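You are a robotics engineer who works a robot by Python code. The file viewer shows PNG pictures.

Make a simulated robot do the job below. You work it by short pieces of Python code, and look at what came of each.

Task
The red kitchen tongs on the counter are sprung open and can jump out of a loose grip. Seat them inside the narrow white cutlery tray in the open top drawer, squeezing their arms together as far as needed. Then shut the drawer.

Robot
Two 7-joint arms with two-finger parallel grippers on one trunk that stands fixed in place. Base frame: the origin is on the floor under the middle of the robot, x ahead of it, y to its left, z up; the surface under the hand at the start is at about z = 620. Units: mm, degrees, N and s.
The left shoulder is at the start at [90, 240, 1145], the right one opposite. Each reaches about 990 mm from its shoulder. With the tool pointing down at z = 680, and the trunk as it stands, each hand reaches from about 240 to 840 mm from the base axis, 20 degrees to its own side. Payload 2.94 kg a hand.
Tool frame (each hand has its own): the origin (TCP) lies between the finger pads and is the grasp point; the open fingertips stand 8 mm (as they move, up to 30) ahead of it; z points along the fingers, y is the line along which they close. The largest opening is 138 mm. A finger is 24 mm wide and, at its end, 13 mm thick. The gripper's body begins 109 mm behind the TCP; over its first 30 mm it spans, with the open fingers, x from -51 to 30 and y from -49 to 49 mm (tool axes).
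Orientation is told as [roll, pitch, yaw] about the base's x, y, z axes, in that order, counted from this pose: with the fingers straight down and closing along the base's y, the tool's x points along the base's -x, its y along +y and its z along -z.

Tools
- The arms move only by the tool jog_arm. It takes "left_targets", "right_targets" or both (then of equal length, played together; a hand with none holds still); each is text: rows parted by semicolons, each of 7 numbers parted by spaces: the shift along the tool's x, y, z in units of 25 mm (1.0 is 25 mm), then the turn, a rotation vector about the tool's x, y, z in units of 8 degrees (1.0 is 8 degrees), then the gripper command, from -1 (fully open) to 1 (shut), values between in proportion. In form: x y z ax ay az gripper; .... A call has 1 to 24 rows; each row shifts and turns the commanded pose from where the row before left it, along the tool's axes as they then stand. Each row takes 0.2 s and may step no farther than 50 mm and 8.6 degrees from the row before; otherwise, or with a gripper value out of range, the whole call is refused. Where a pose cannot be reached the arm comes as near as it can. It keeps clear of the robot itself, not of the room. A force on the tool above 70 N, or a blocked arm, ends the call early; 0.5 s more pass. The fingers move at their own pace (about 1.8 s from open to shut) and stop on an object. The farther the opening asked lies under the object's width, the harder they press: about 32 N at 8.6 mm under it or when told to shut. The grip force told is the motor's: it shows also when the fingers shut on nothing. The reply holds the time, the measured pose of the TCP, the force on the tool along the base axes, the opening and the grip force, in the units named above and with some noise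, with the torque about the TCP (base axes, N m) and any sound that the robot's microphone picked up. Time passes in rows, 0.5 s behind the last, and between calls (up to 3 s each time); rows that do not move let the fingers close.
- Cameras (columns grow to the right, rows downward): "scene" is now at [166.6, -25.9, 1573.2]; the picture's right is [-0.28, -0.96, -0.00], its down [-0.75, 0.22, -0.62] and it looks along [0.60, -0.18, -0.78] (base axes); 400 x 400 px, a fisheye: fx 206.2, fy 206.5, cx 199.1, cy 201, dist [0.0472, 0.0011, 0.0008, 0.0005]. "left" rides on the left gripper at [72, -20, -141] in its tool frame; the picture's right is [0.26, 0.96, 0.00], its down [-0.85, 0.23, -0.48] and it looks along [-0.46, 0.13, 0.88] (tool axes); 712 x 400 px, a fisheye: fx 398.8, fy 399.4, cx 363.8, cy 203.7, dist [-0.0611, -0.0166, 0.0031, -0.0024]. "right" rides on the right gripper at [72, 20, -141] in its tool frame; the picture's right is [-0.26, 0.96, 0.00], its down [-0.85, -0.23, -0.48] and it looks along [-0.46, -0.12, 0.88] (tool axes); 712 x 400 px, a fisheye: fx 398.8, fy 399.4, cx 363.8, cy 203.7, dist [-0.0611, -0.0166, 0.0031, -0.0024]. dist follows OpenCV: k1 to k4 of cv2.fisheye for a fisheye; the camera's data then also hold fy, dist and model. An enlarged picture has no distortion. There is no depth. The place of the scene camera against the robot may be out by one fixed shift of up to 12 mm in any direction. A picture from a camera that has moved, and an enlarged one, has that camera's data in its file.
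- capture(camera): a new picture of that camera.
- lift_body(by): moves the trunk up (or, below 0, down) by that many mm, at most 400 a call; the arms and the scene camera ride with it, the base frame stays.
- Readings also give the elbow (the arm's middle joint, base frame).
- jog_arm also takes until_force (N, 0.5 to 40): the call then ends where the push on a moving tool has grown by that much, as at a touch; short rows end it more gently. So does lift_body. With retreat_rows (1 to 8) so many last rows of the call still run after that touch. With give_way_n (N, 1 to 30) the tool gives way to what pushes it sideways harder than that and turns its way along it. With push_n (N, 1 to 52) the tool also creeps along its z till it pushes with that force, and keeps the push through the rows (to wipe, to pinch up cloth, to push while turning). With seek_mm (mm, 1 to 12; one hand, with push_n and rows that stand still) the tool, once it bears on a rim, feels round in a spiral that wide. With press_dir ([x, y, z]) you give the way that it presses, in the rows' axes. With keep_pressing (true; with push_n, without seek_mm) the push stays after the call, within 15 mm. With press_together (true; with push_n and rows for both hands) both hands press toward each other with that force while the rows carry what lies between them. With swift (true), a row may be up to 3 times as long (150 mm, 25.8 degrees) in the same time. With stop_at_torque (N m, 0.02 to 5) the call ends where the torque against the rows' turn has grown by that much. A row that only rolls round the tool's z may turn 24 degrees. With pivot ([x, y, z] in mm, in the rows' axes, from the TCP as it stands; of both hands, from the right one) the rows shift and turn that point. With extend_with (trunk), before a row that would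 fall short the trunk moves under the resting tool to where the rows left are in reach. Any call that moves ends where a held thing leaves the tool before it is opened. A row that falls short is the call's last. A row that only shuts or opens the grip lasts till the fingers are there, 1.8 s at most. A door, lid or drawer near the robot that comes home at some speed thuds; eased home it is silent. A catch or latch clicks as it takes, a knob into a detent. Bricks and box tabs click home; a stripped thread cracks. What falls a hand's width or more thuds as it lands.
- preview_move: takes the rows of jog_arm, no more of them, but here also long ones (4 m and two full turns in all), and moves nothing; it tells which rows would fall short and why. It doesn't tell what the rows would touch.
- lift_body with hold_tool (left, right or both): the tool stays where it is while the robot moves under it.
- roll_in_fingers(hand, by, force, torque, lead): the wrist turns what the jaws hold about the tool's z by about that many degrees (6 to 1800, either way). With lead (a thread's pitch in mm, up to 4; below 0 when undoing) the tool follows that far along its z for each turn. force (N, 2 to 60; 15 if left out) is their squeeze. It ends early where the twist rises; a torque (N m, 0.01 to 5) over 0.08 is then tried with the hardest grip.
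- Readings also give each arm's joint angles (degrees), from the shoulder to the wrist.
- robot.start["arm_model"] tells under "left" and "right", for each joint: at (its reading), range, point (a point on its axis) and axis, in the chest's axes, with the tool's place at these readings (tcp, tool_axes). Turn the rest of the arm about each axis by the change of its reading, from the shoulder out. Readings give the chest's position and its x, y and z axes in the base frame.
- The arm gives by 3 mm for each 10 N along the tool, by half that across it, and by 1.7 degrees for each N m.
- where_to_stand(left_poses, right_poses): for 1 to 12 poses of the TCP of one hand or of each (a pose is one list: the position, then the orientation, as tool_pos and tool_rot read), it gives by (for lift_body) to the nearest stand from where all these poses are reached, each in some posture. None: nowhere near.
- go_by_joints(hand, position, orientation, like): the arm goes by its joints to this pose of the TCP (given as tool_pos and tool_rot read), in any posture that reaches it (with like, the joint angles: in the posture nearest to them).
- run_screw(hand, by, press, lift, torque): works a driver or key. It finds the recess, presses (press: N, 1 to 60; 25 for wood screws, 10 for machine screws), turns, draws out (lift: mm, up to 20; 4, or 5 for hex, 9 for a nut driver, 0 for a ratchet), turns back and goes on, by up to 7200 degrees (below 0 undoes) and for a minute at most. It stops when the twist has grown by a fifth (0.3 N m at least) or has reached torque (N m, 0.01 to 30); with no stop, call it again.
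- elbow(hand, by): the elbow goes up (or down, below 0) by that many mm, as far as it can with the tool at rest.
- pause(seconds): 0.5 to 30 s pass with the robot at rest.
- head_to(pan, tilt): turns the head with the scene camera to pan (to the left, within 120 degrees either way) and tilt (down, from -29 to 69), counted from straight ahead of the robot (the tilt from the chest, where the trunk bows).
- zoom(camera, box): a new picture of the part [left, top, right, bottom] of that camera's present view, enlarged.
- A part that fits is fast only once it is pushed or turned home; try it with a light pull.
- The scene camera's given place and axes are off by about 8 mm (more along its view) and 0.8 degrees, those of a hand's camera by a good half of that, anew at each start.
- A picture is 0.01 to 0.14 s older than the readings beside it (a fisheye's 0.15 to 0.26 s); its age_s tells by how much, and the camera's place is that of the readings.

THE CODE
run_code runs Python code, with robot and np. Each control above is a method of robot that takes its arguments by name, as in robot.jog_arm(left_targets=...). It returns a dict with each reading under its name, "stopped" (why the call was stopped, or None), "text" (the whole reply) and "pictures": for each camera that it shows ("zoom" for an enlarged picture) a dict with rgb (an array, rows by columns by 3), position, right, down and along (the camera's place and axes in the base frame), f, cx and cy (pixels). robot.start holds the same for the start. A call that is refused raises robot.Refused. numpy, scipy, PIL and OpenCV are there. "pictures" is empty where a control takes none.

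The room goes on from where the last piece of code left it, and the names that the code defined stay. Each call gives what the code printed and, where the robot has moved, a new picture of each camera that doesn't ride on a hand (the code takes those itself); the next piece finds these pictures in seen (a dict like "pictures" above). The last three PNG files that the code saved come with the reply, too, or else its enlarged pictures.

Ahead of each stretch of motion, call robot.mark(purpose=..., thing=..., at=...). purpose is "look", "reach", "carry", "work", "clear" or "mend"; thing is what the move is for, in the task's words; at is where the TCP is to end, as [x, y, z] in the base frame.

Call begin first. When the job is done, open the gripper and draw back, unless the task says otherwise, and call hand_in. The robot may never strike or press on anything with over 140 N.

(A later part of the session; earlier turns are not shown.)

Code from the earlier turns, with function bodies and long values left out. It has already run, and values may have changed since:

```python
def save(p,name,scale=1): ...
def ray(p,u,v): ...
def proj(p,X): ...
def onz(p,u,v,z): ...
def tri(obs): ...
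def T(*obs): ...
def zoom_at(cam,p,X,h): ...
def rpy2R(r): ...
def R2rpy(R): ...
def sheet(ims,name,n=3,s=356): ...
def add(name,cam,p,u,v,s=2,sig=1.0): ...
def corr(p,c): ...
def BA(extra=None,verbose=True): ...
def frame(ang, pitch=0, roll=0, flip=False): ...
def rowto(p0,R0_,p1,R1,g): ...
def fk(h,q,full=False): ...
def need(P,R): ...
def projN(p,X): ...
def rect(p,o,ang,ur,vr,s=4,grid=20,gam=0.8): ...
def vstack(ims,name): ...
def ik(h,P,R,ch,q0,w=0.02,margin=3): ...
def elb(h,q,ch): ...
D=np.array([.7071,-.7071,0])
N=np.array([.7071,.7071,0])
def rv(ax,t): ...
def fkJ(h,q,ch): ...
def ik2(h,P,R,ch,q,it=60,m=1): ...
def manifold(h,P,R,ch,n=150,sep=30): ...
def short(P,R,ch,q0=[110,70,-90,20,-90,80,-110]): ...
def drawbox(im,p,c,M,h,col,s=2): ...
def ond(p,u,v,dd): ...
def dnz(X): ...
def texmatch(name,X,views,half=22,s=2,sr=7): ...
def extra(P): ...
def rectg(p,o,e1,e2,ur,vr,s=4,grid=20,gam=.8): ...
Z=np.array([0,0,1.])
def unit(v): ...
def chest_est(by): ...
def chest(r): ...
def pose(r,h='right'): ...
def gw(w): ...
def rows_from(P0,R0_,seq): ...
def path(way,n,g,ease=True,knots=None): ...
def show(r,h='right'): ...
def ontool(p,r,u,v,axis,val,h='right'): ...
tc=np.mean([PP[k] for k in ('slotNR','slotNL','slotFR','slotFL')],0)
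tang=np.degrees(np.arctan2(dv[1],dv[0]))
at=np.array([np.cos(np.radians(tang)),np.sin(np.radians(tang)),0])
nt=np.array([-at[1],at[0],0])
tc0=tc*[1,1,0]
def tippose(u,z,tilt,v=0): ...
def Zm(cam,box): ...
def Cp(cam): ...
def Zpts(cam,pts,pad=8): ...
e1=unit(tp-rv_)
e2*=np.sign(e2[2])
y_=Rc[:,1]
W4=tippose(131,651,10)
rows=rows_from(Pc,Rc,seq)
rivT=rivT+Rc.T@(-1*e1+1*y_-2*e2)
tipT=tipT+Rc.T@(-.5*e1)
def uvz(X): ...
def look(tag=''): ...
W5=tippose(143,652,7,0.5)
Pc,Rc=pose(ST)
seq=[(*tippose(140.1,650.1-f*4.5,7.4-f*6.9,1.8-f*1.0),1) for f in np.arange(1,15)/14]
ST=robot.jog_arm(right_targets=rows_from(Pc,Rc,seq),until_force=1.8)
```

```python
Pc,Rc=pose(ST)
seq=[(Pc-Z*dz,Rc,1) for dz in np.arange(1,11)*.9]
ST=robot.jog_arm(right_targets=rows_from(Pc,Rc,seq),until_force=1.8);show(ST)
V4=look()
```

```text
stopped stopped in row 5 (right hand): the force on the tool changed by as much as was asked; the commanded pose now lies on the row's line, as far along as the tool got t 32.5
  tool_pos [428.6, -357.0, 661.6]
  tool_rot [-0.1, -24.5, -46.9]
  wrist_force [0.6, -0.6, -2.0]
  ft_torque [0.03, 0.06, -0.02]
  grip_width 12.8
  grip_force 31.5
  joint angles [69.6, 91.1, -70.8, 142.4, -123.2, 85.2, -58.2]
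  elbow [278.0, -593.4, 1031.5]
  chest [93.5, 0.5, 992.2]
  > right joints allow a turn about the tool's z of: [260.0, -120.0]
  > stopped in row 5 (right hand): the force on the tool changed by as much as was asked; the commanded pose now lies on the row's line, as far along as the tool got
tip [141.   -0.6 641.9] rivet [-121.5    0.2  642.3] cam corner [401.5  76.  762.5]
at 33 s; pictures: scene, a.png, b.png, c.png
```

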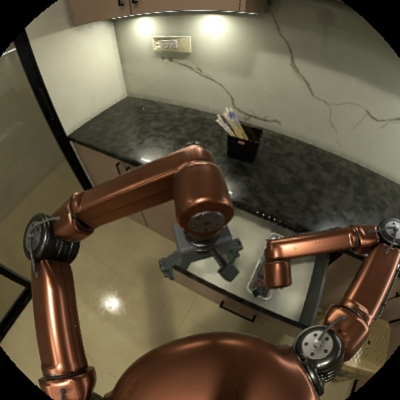

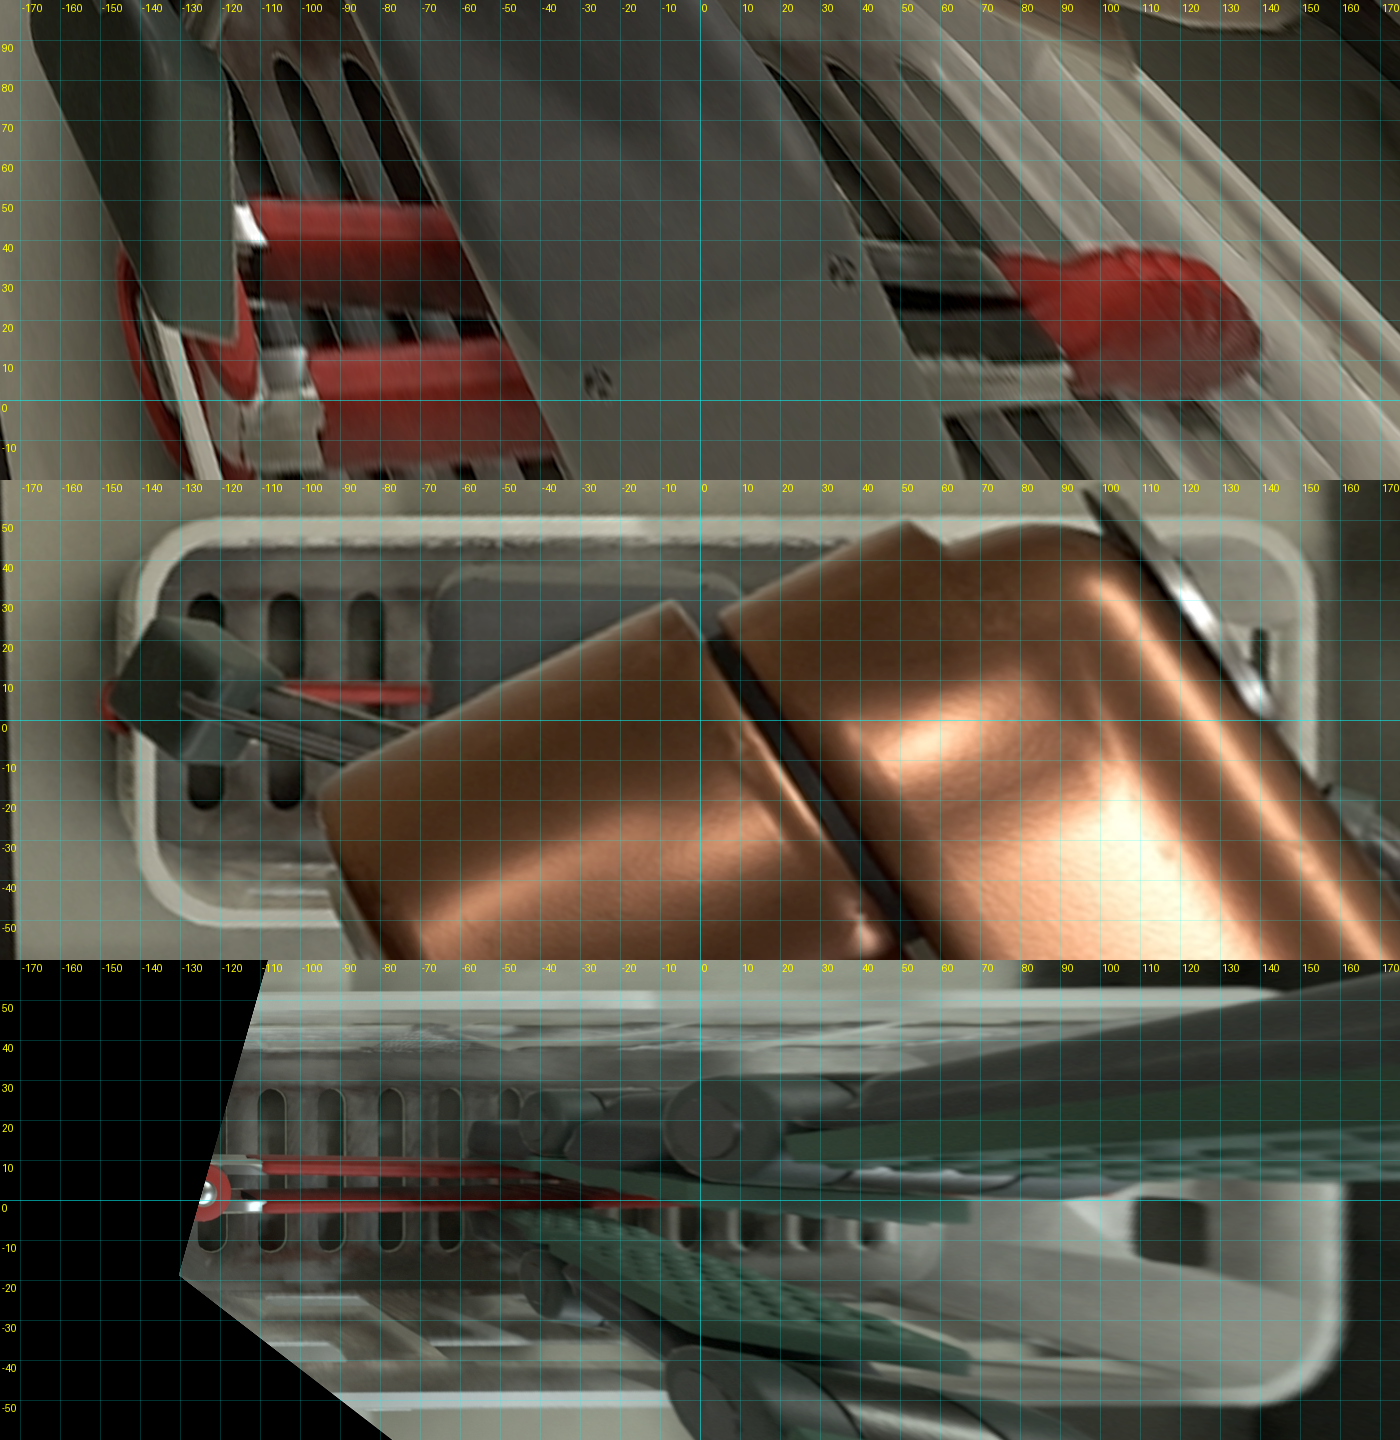

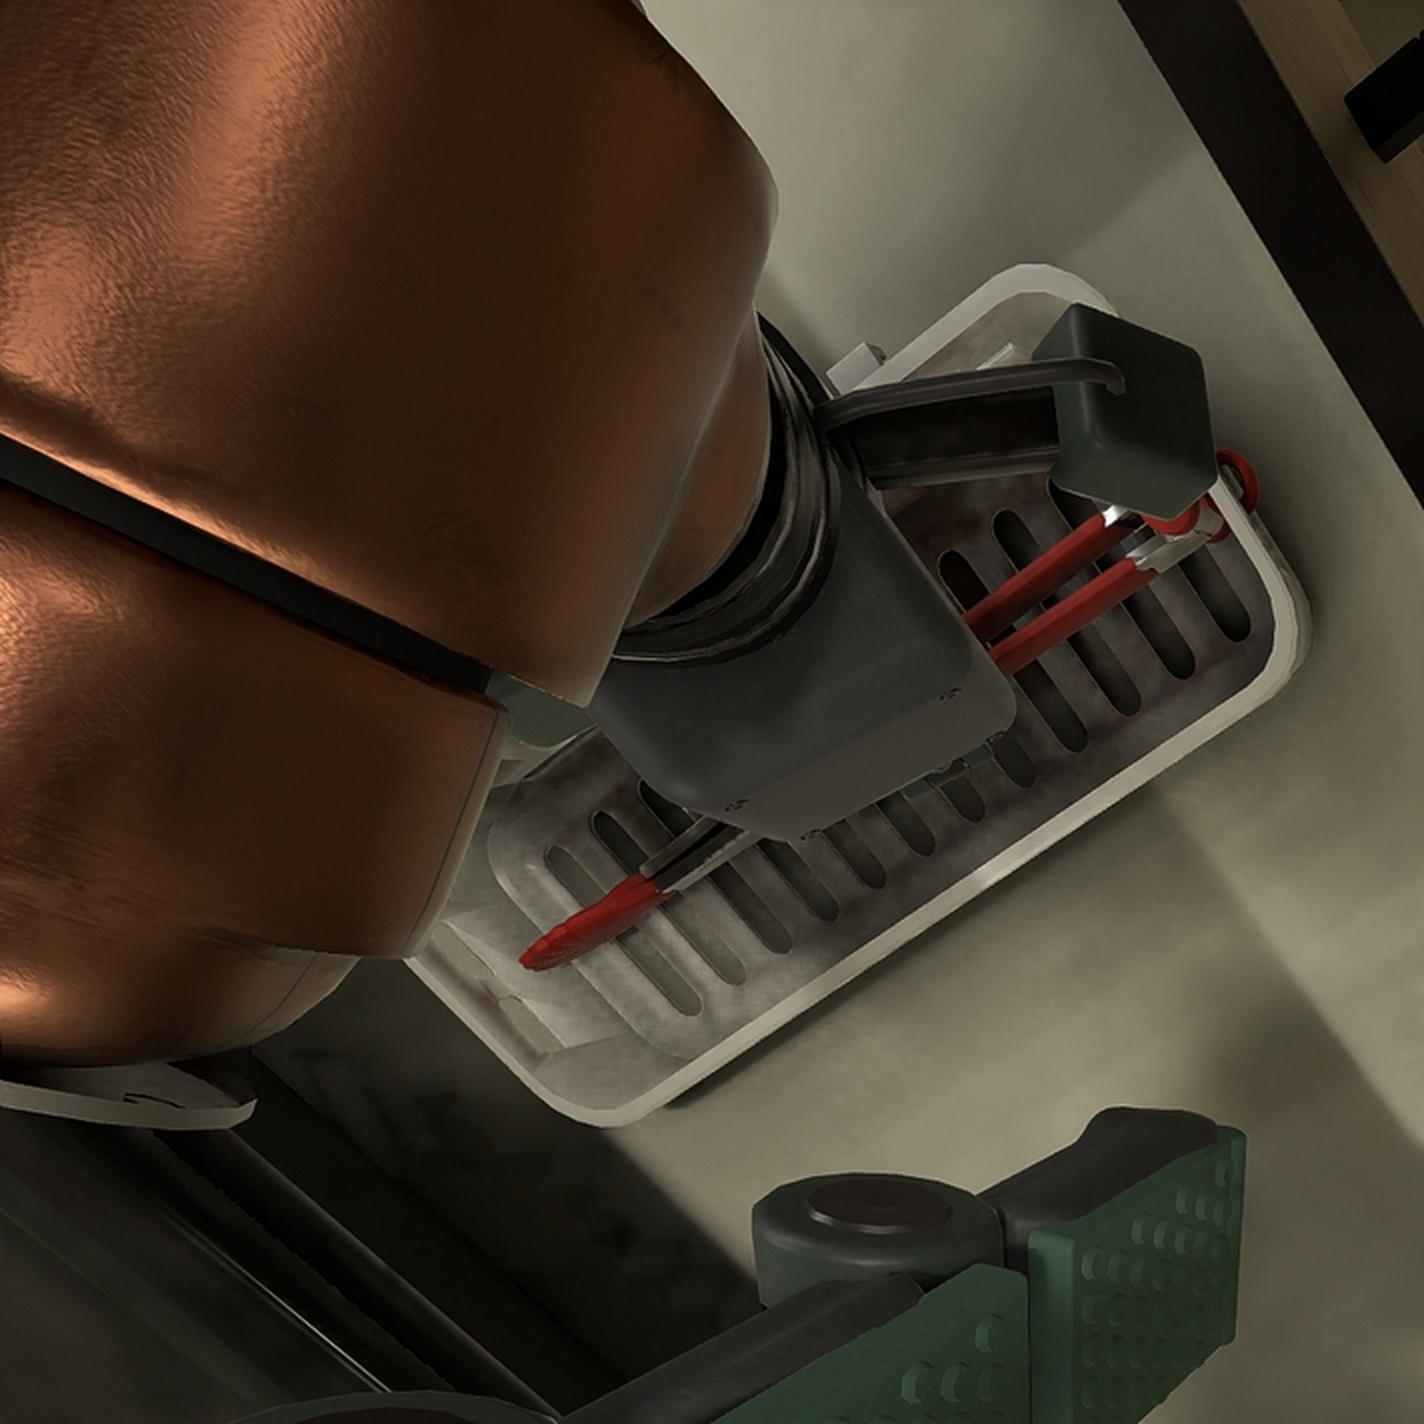

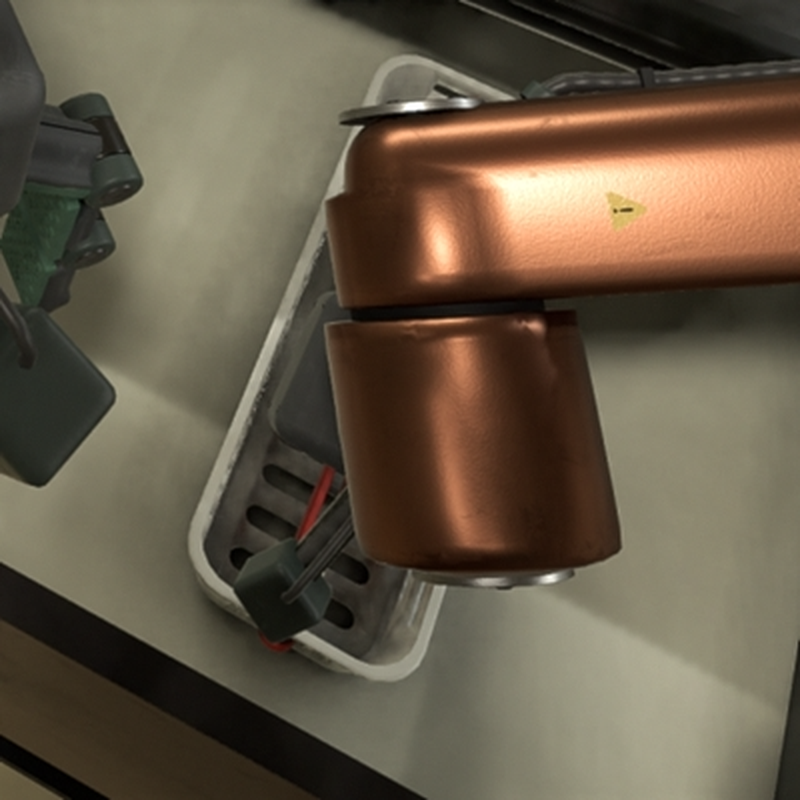

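```python
robot.mark(purpose='clear',thing='red kitchen tongs',at=ST['right_tool_pos'])
ST=robot.jog_arm(right_targets=';'.join('0 0 0 0 0 0 %.4f'%gw(w) for w in (17,23,29,35,41,47)));show(ST)
V5=look()
save(Cp('right'),'c.png',2)
```

```text
stopped None t 35.1
  tool_pos [428.3, -356.2, 663.4]
  tool_rot [-0.1, -24.5, -47.0]
  wrist_force [0.5, 0.0, -0.1]
  ft_torque [-0.02, 0.0, 0.04]
  grip_width 46.7
  grip_force 0.0
  joint angles [69.5, 91.1, -70.7, 142.4, -123.0, 85.1, -58.2]
  elbow [278.0, -593.4, 1031.5]
  chest [93.5, 0.6, 992.2]
  > left_mean force: [0.04, 0.16, -0.06]
  > right_mean force: [-0.12, -0.03, -0.09]
  > right joints allow a turn about the tool's z of: [260.0, -120.0]
tip [140.2  -0.6 643.7] rivet [-122.3    0.7  644.1] cam corner [400.8  76.6 764.3]
at 35 s; pictures: scene, a.png, b.png, c.png
```

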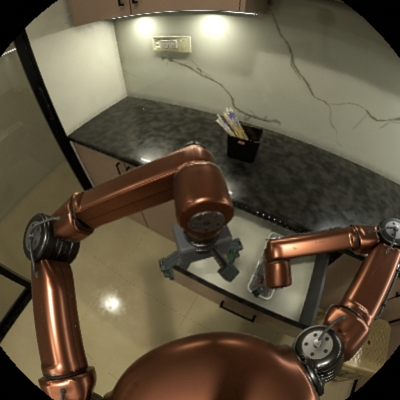

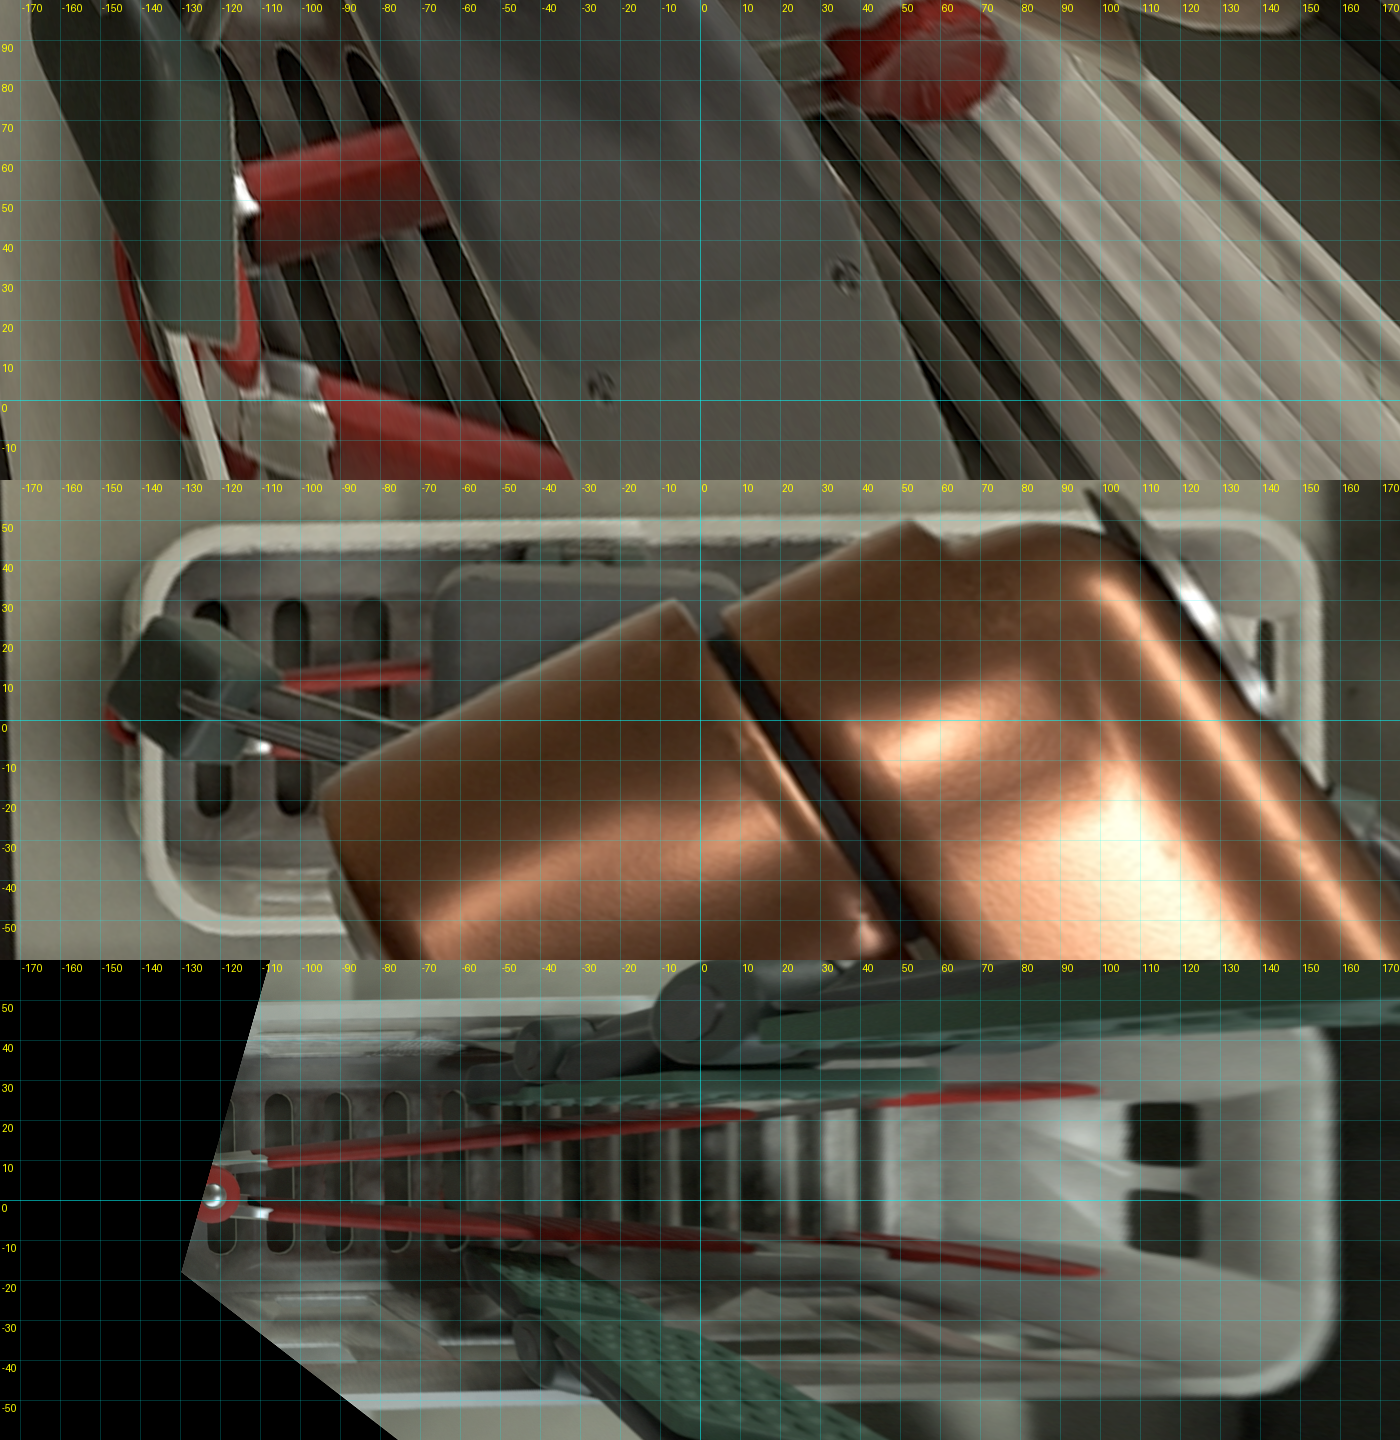

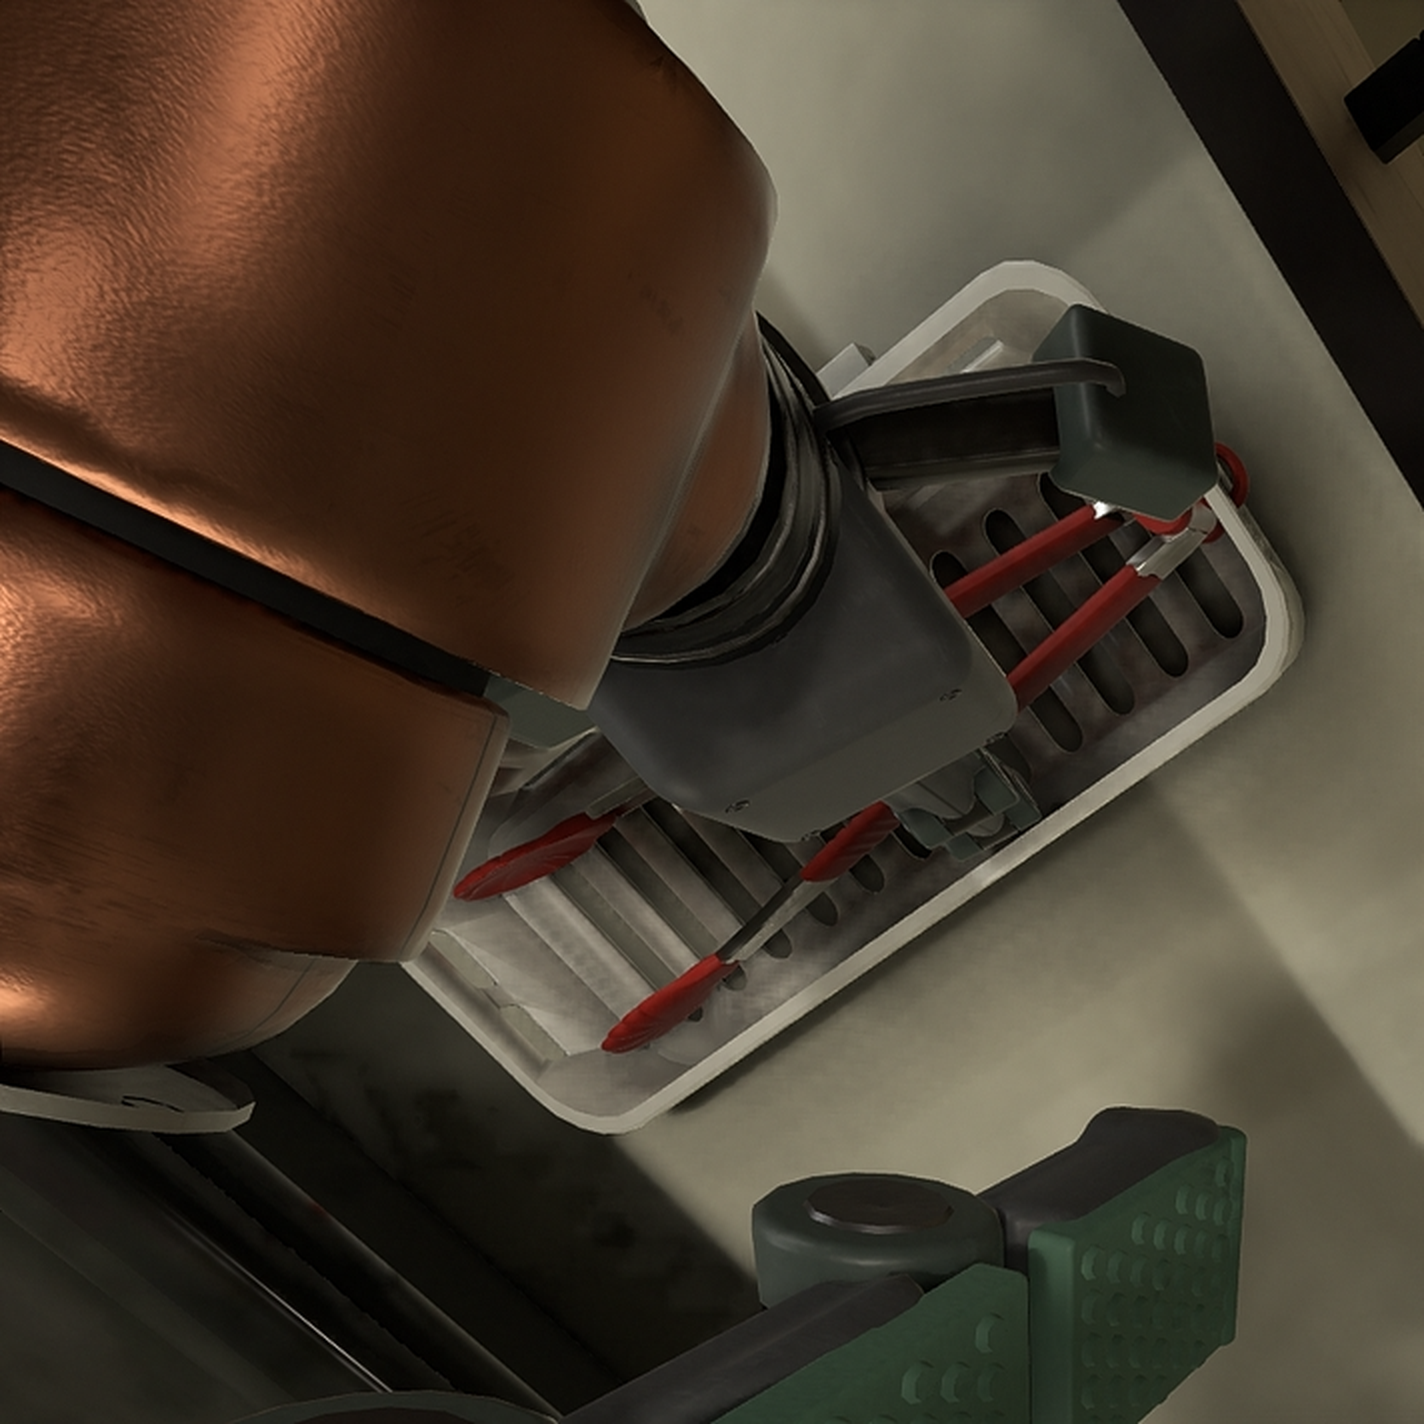

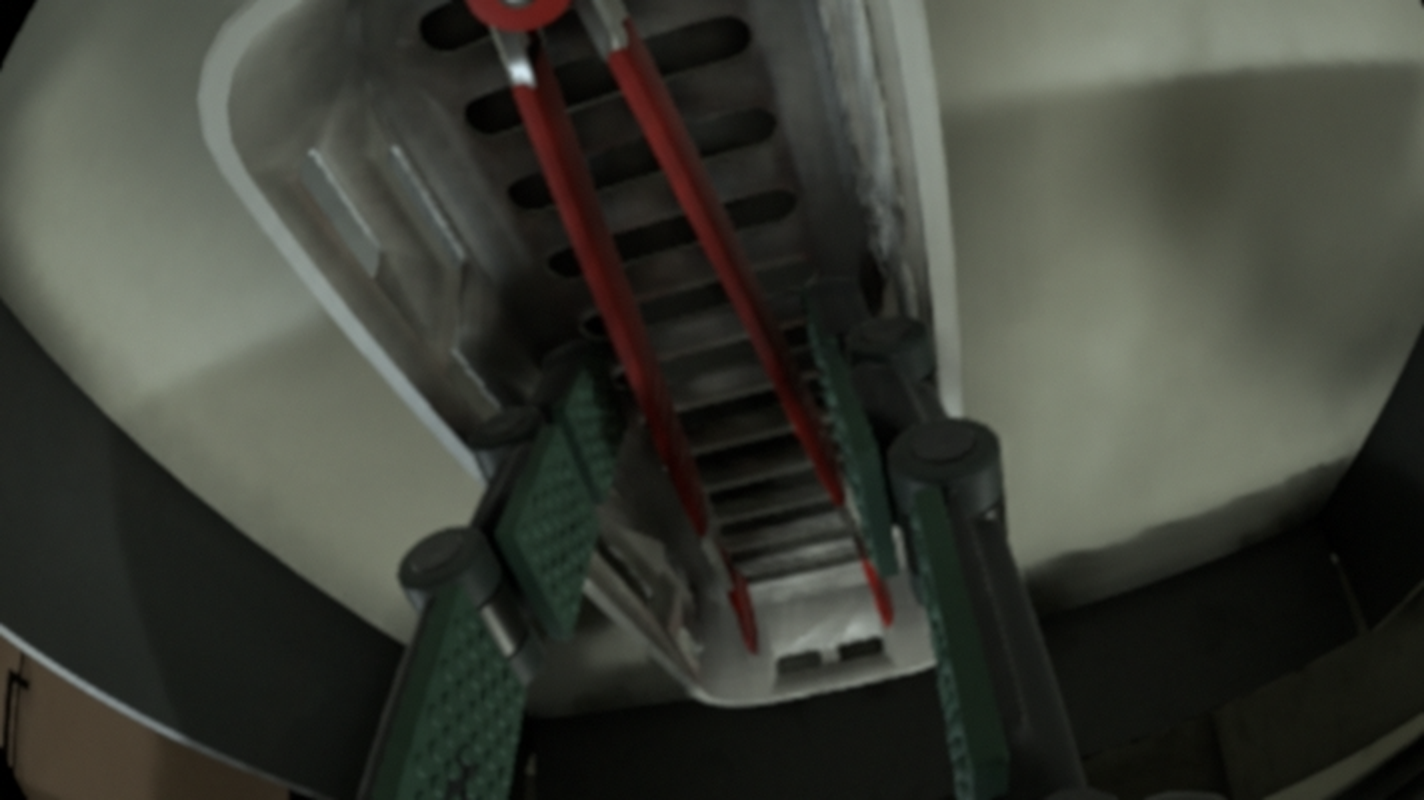

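```python
Pc,Rc=pose(ST)
Wa=(Pc+Z*55+at*3,frame(tang,19,0));Wb=(600*D-30*N+Z*900,frame(tang,5,0))
seq=path([(Pc,Rc),Wa,(Pc+Z*90+at*8,frame(tang,15,0)),Wb],16,0,knots=[0,.35,.5,1])
seq=[(P,R,gw(47) if P[2]<740 else -1) for P,R,g in seq]
print([(uvz(P).tolist(),round(g,1)) for P,R,g in seq])
rows=rows_from(Pc,Rc,seq);t=robot.preview_move(right_targets=rows)['text'];print(t)
if 'every row' in t:
    robot.mark(purpose='clear',thing='red kitchen tongs',at=Wb[0].round().tolist())
    ST=robot.jog_arm(right_targets=rows);show(ST)
    zl=Zm('left',[50,0,240,140]);zs=Zpts('scene',[tc+at*160+Z*40,tc-at*160+Z*40]);RR=Cp('right');zr=Zpts('right',[tc+at*160+Z*40+nt*60,tc-at*160+Z*40-nt*60])
    vstack([rect(p,tc+Z*15,tang,(-175,175),(-60,60),grid=10) for p in (zl,zs,zr)],'a.png');save(zl,'b.png',2);save(RR,'c.png',2)
```

```text
[([-28.4, -0.1, 666.6], 0.3), ([-28.3, -0.1, 671.8], 0.3), ([-28.0, -0.1, 679.4], 0.3), ([-27.4, -0.1, 689.3], 0.3), ([-26.6, -0.1, 701.6], 0.3), ([-25.6, -0.1, 715.9], 0.3), ([-23.4, 0.3, 733.0], 0.3), ([-20.4, -0.1, 753.4], -1), ([-17.3, -4.2, 774.8], -1), ([-12.6, -11.8, 796.7], -1), ([-6.8, -22.3, 818.5], -1), ([-0.6, -34.7, 839.5], -1), ([5.7, -47.9, 859.0], -1), ([11.4, -60.6, 876.2], -1), ([16.1, -71.6, 890.2], -1), ([19.4, -79.6, 900.0], -1)]
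every row is in reach
stopped None t 39.0
  tool_pos [402.6, -445.2, 899.8]
  tool_rot [-0.1, -5.3, -46.7]
  wrist_force [-0.3, -0.1, -0.1]
  ft_torque [-0.02, -0.02, -0.01]
  grip_width 137.8
  grip_force 0.1
  joint angles [84.5, 127.3, -60.8, 122.9, -67.9, 87.4, -113.3]
  elbow [74.7, -579.4, 1153.2]
  chest [93.4, 0.6, 992.2]
  > right joints allow a turn about the tool's z of: [300.0, -60.0]
at 39 s; pictures: scene, a.png, b.png, c.png
```

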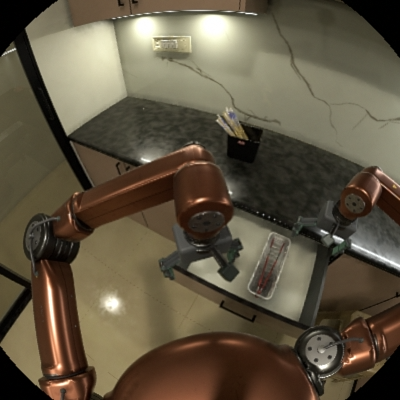

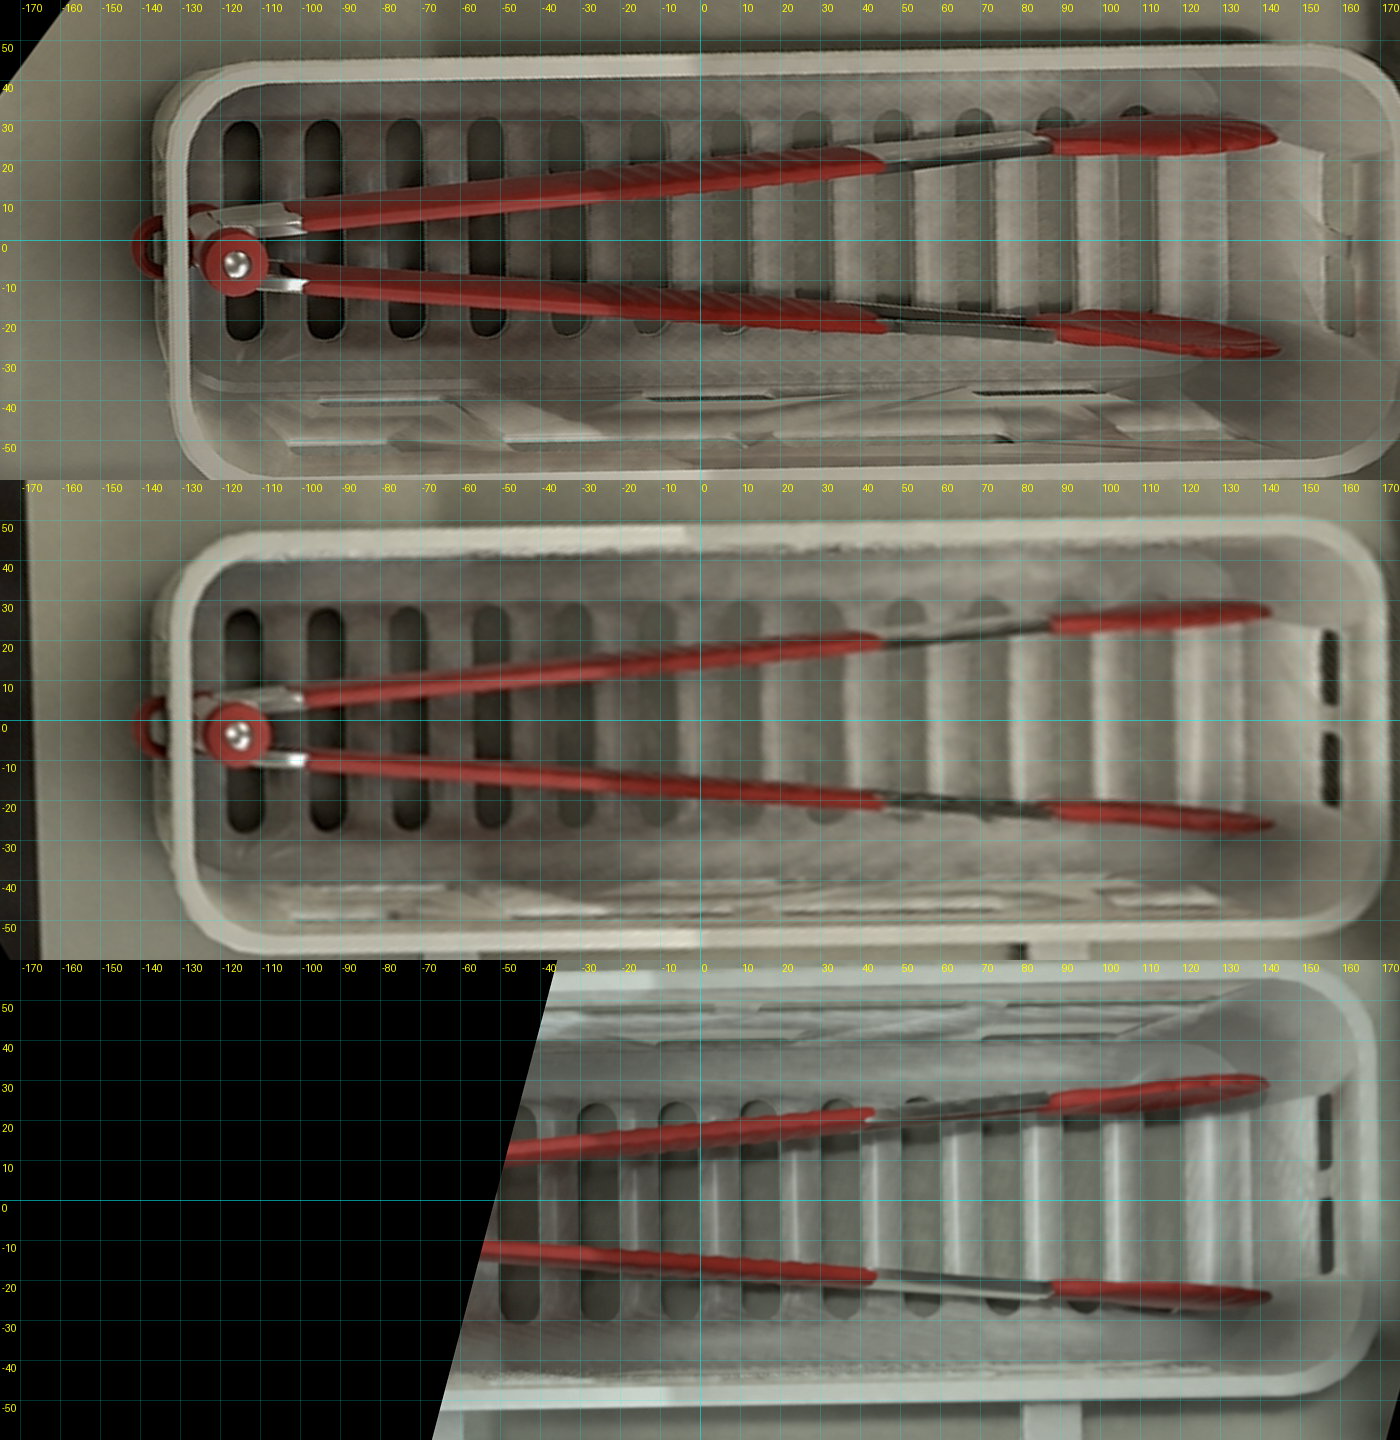

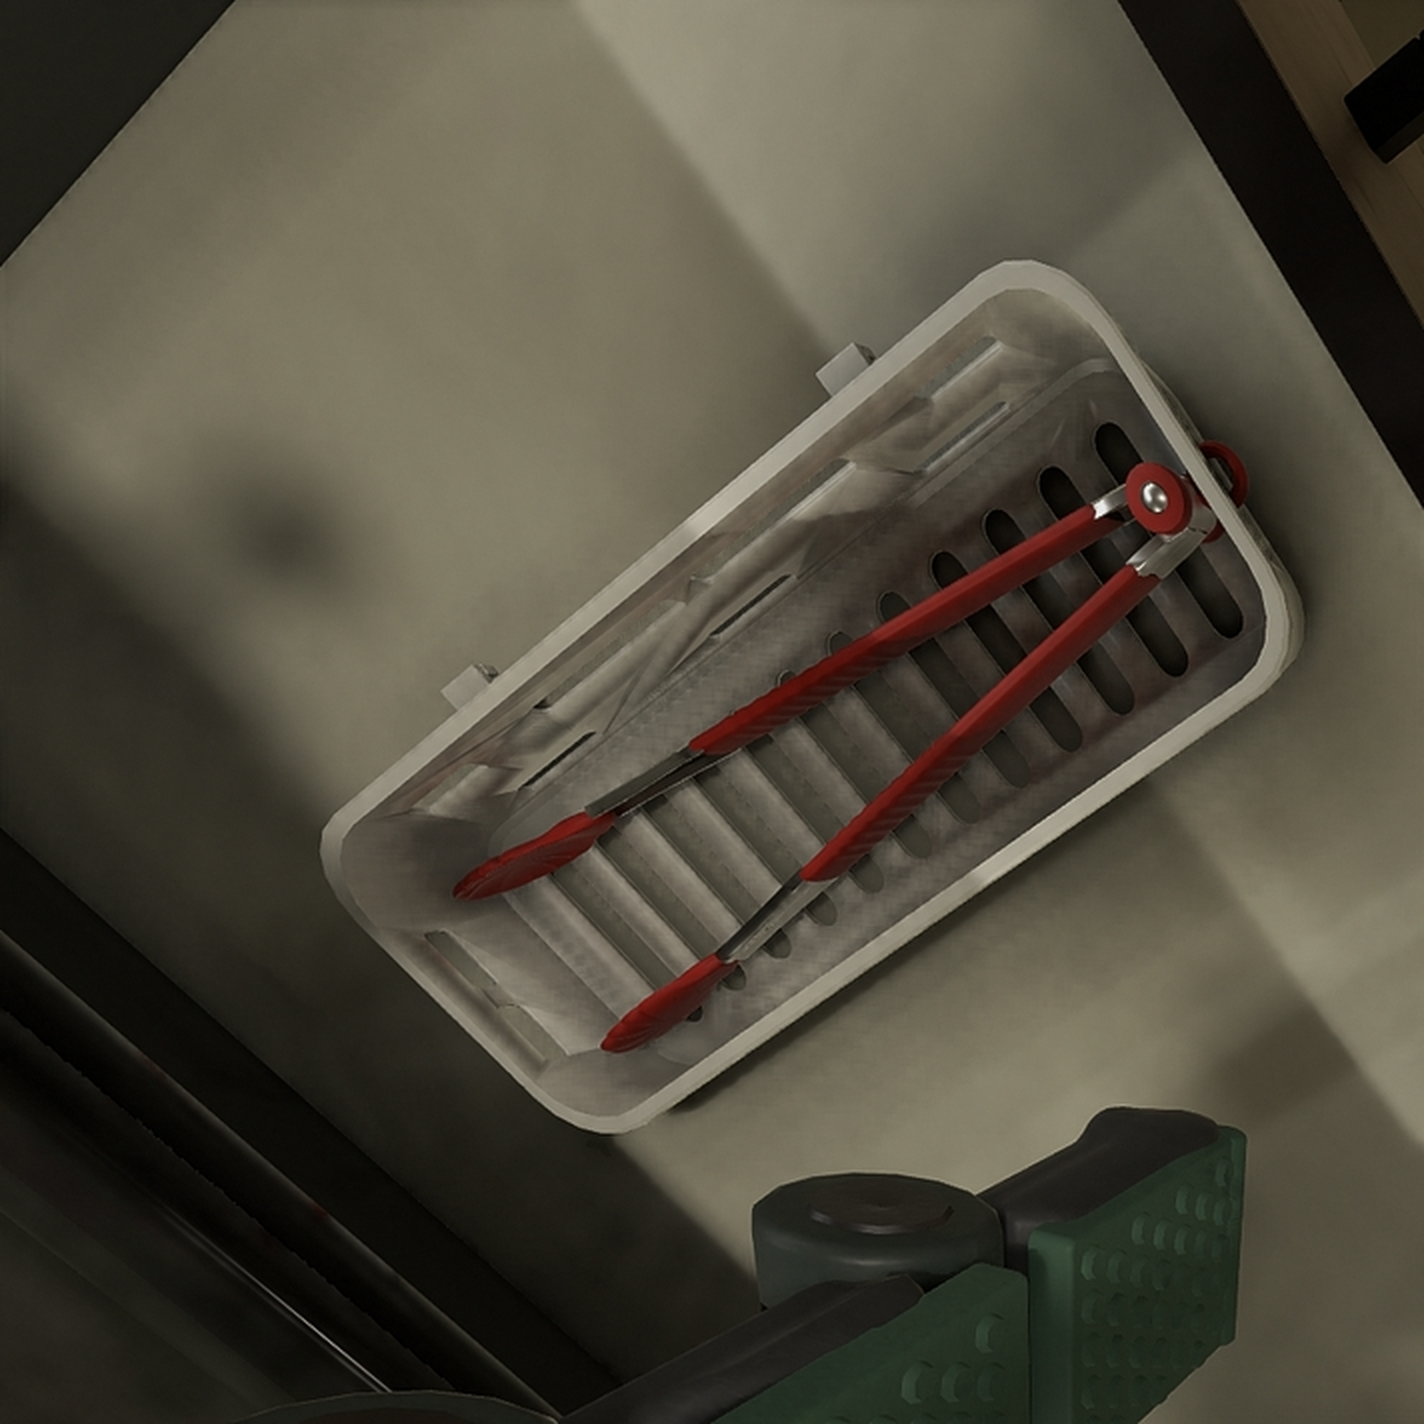

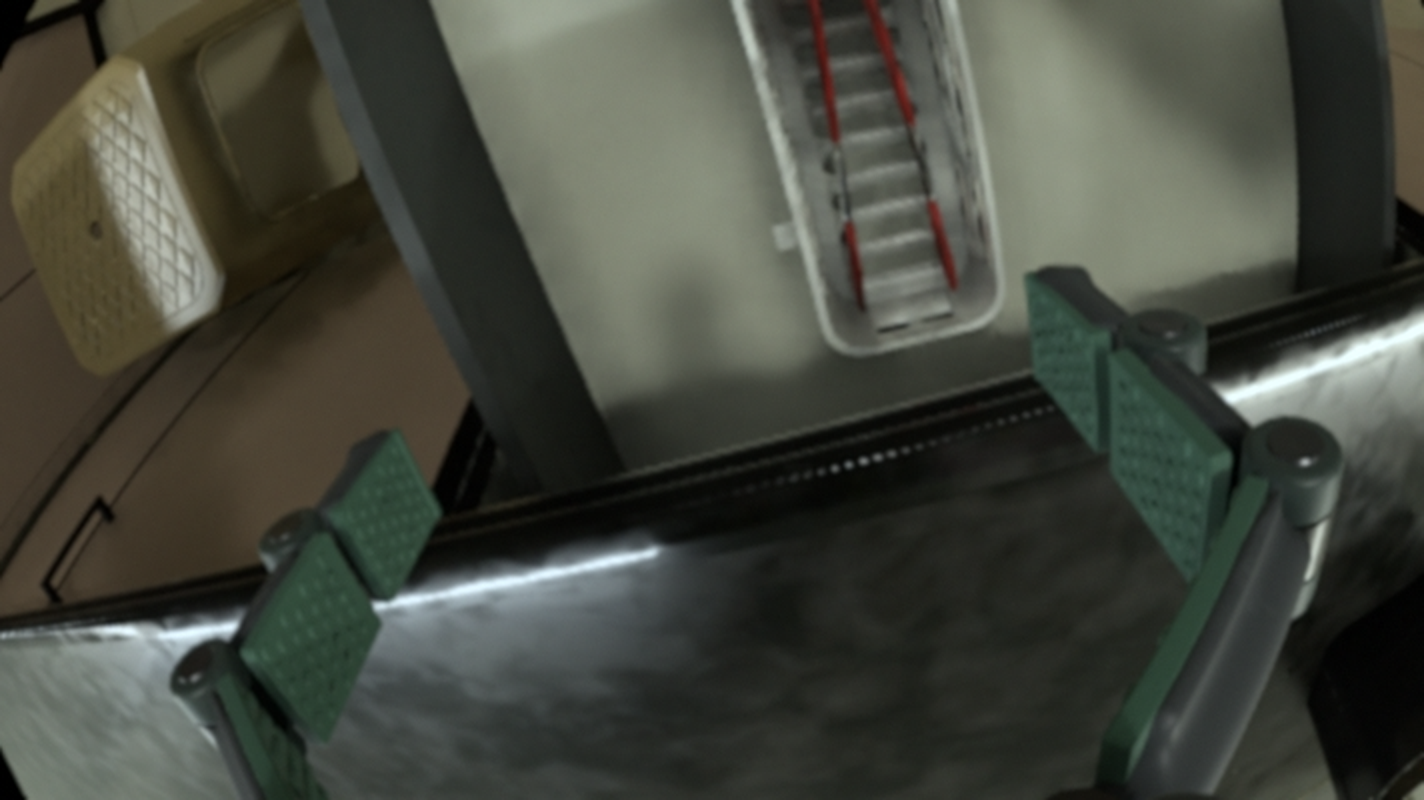

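```python
def trr(*obs):
    X,e=tri([(p,*proj(p,tc+Z*15+at*u+nt*v)) for p,u,v in obs]);return uvz(X),e
print('rivet top',trr((zl,-116,-6),(zs,-115.7,-3.8)))
print('red end top R',trr((zl,46.5,-22),(zs,46,-20.5),(zr,43.5,-19)))
print('tip L',trr((zl,144,26),(zs,143,27),(zr,142.5,29)),'tip R',trr((zl,145,-27.3),(zs,143,-26),(zr,142.8,-24)))
zsr=Zm('scene',[300,225,400,325]);zrr=Zm('right',[0,130,270,330]);zll=Zm('left',[150,200,450,400])
save(zsr,'a.png',2);save(zrr,'b.png',2);save(zll,'c.png',2)
```

```text
rivet top (array([-120.5,   -1.9,  656.9]), [0.1, 0.1])
red end top R (array([ 41.7, -19.5, 650.3]), [0.1, 0.4, 0.2])
tip L (array([139.1,  27.6, 648.8]), [0.4, 0.1, 0.3]) tip R (array([138.5, -24.7, 650.2]), [0.1, 0.3, 0.4])
at 39 s; pictures: a.png, b.png, c.png
```

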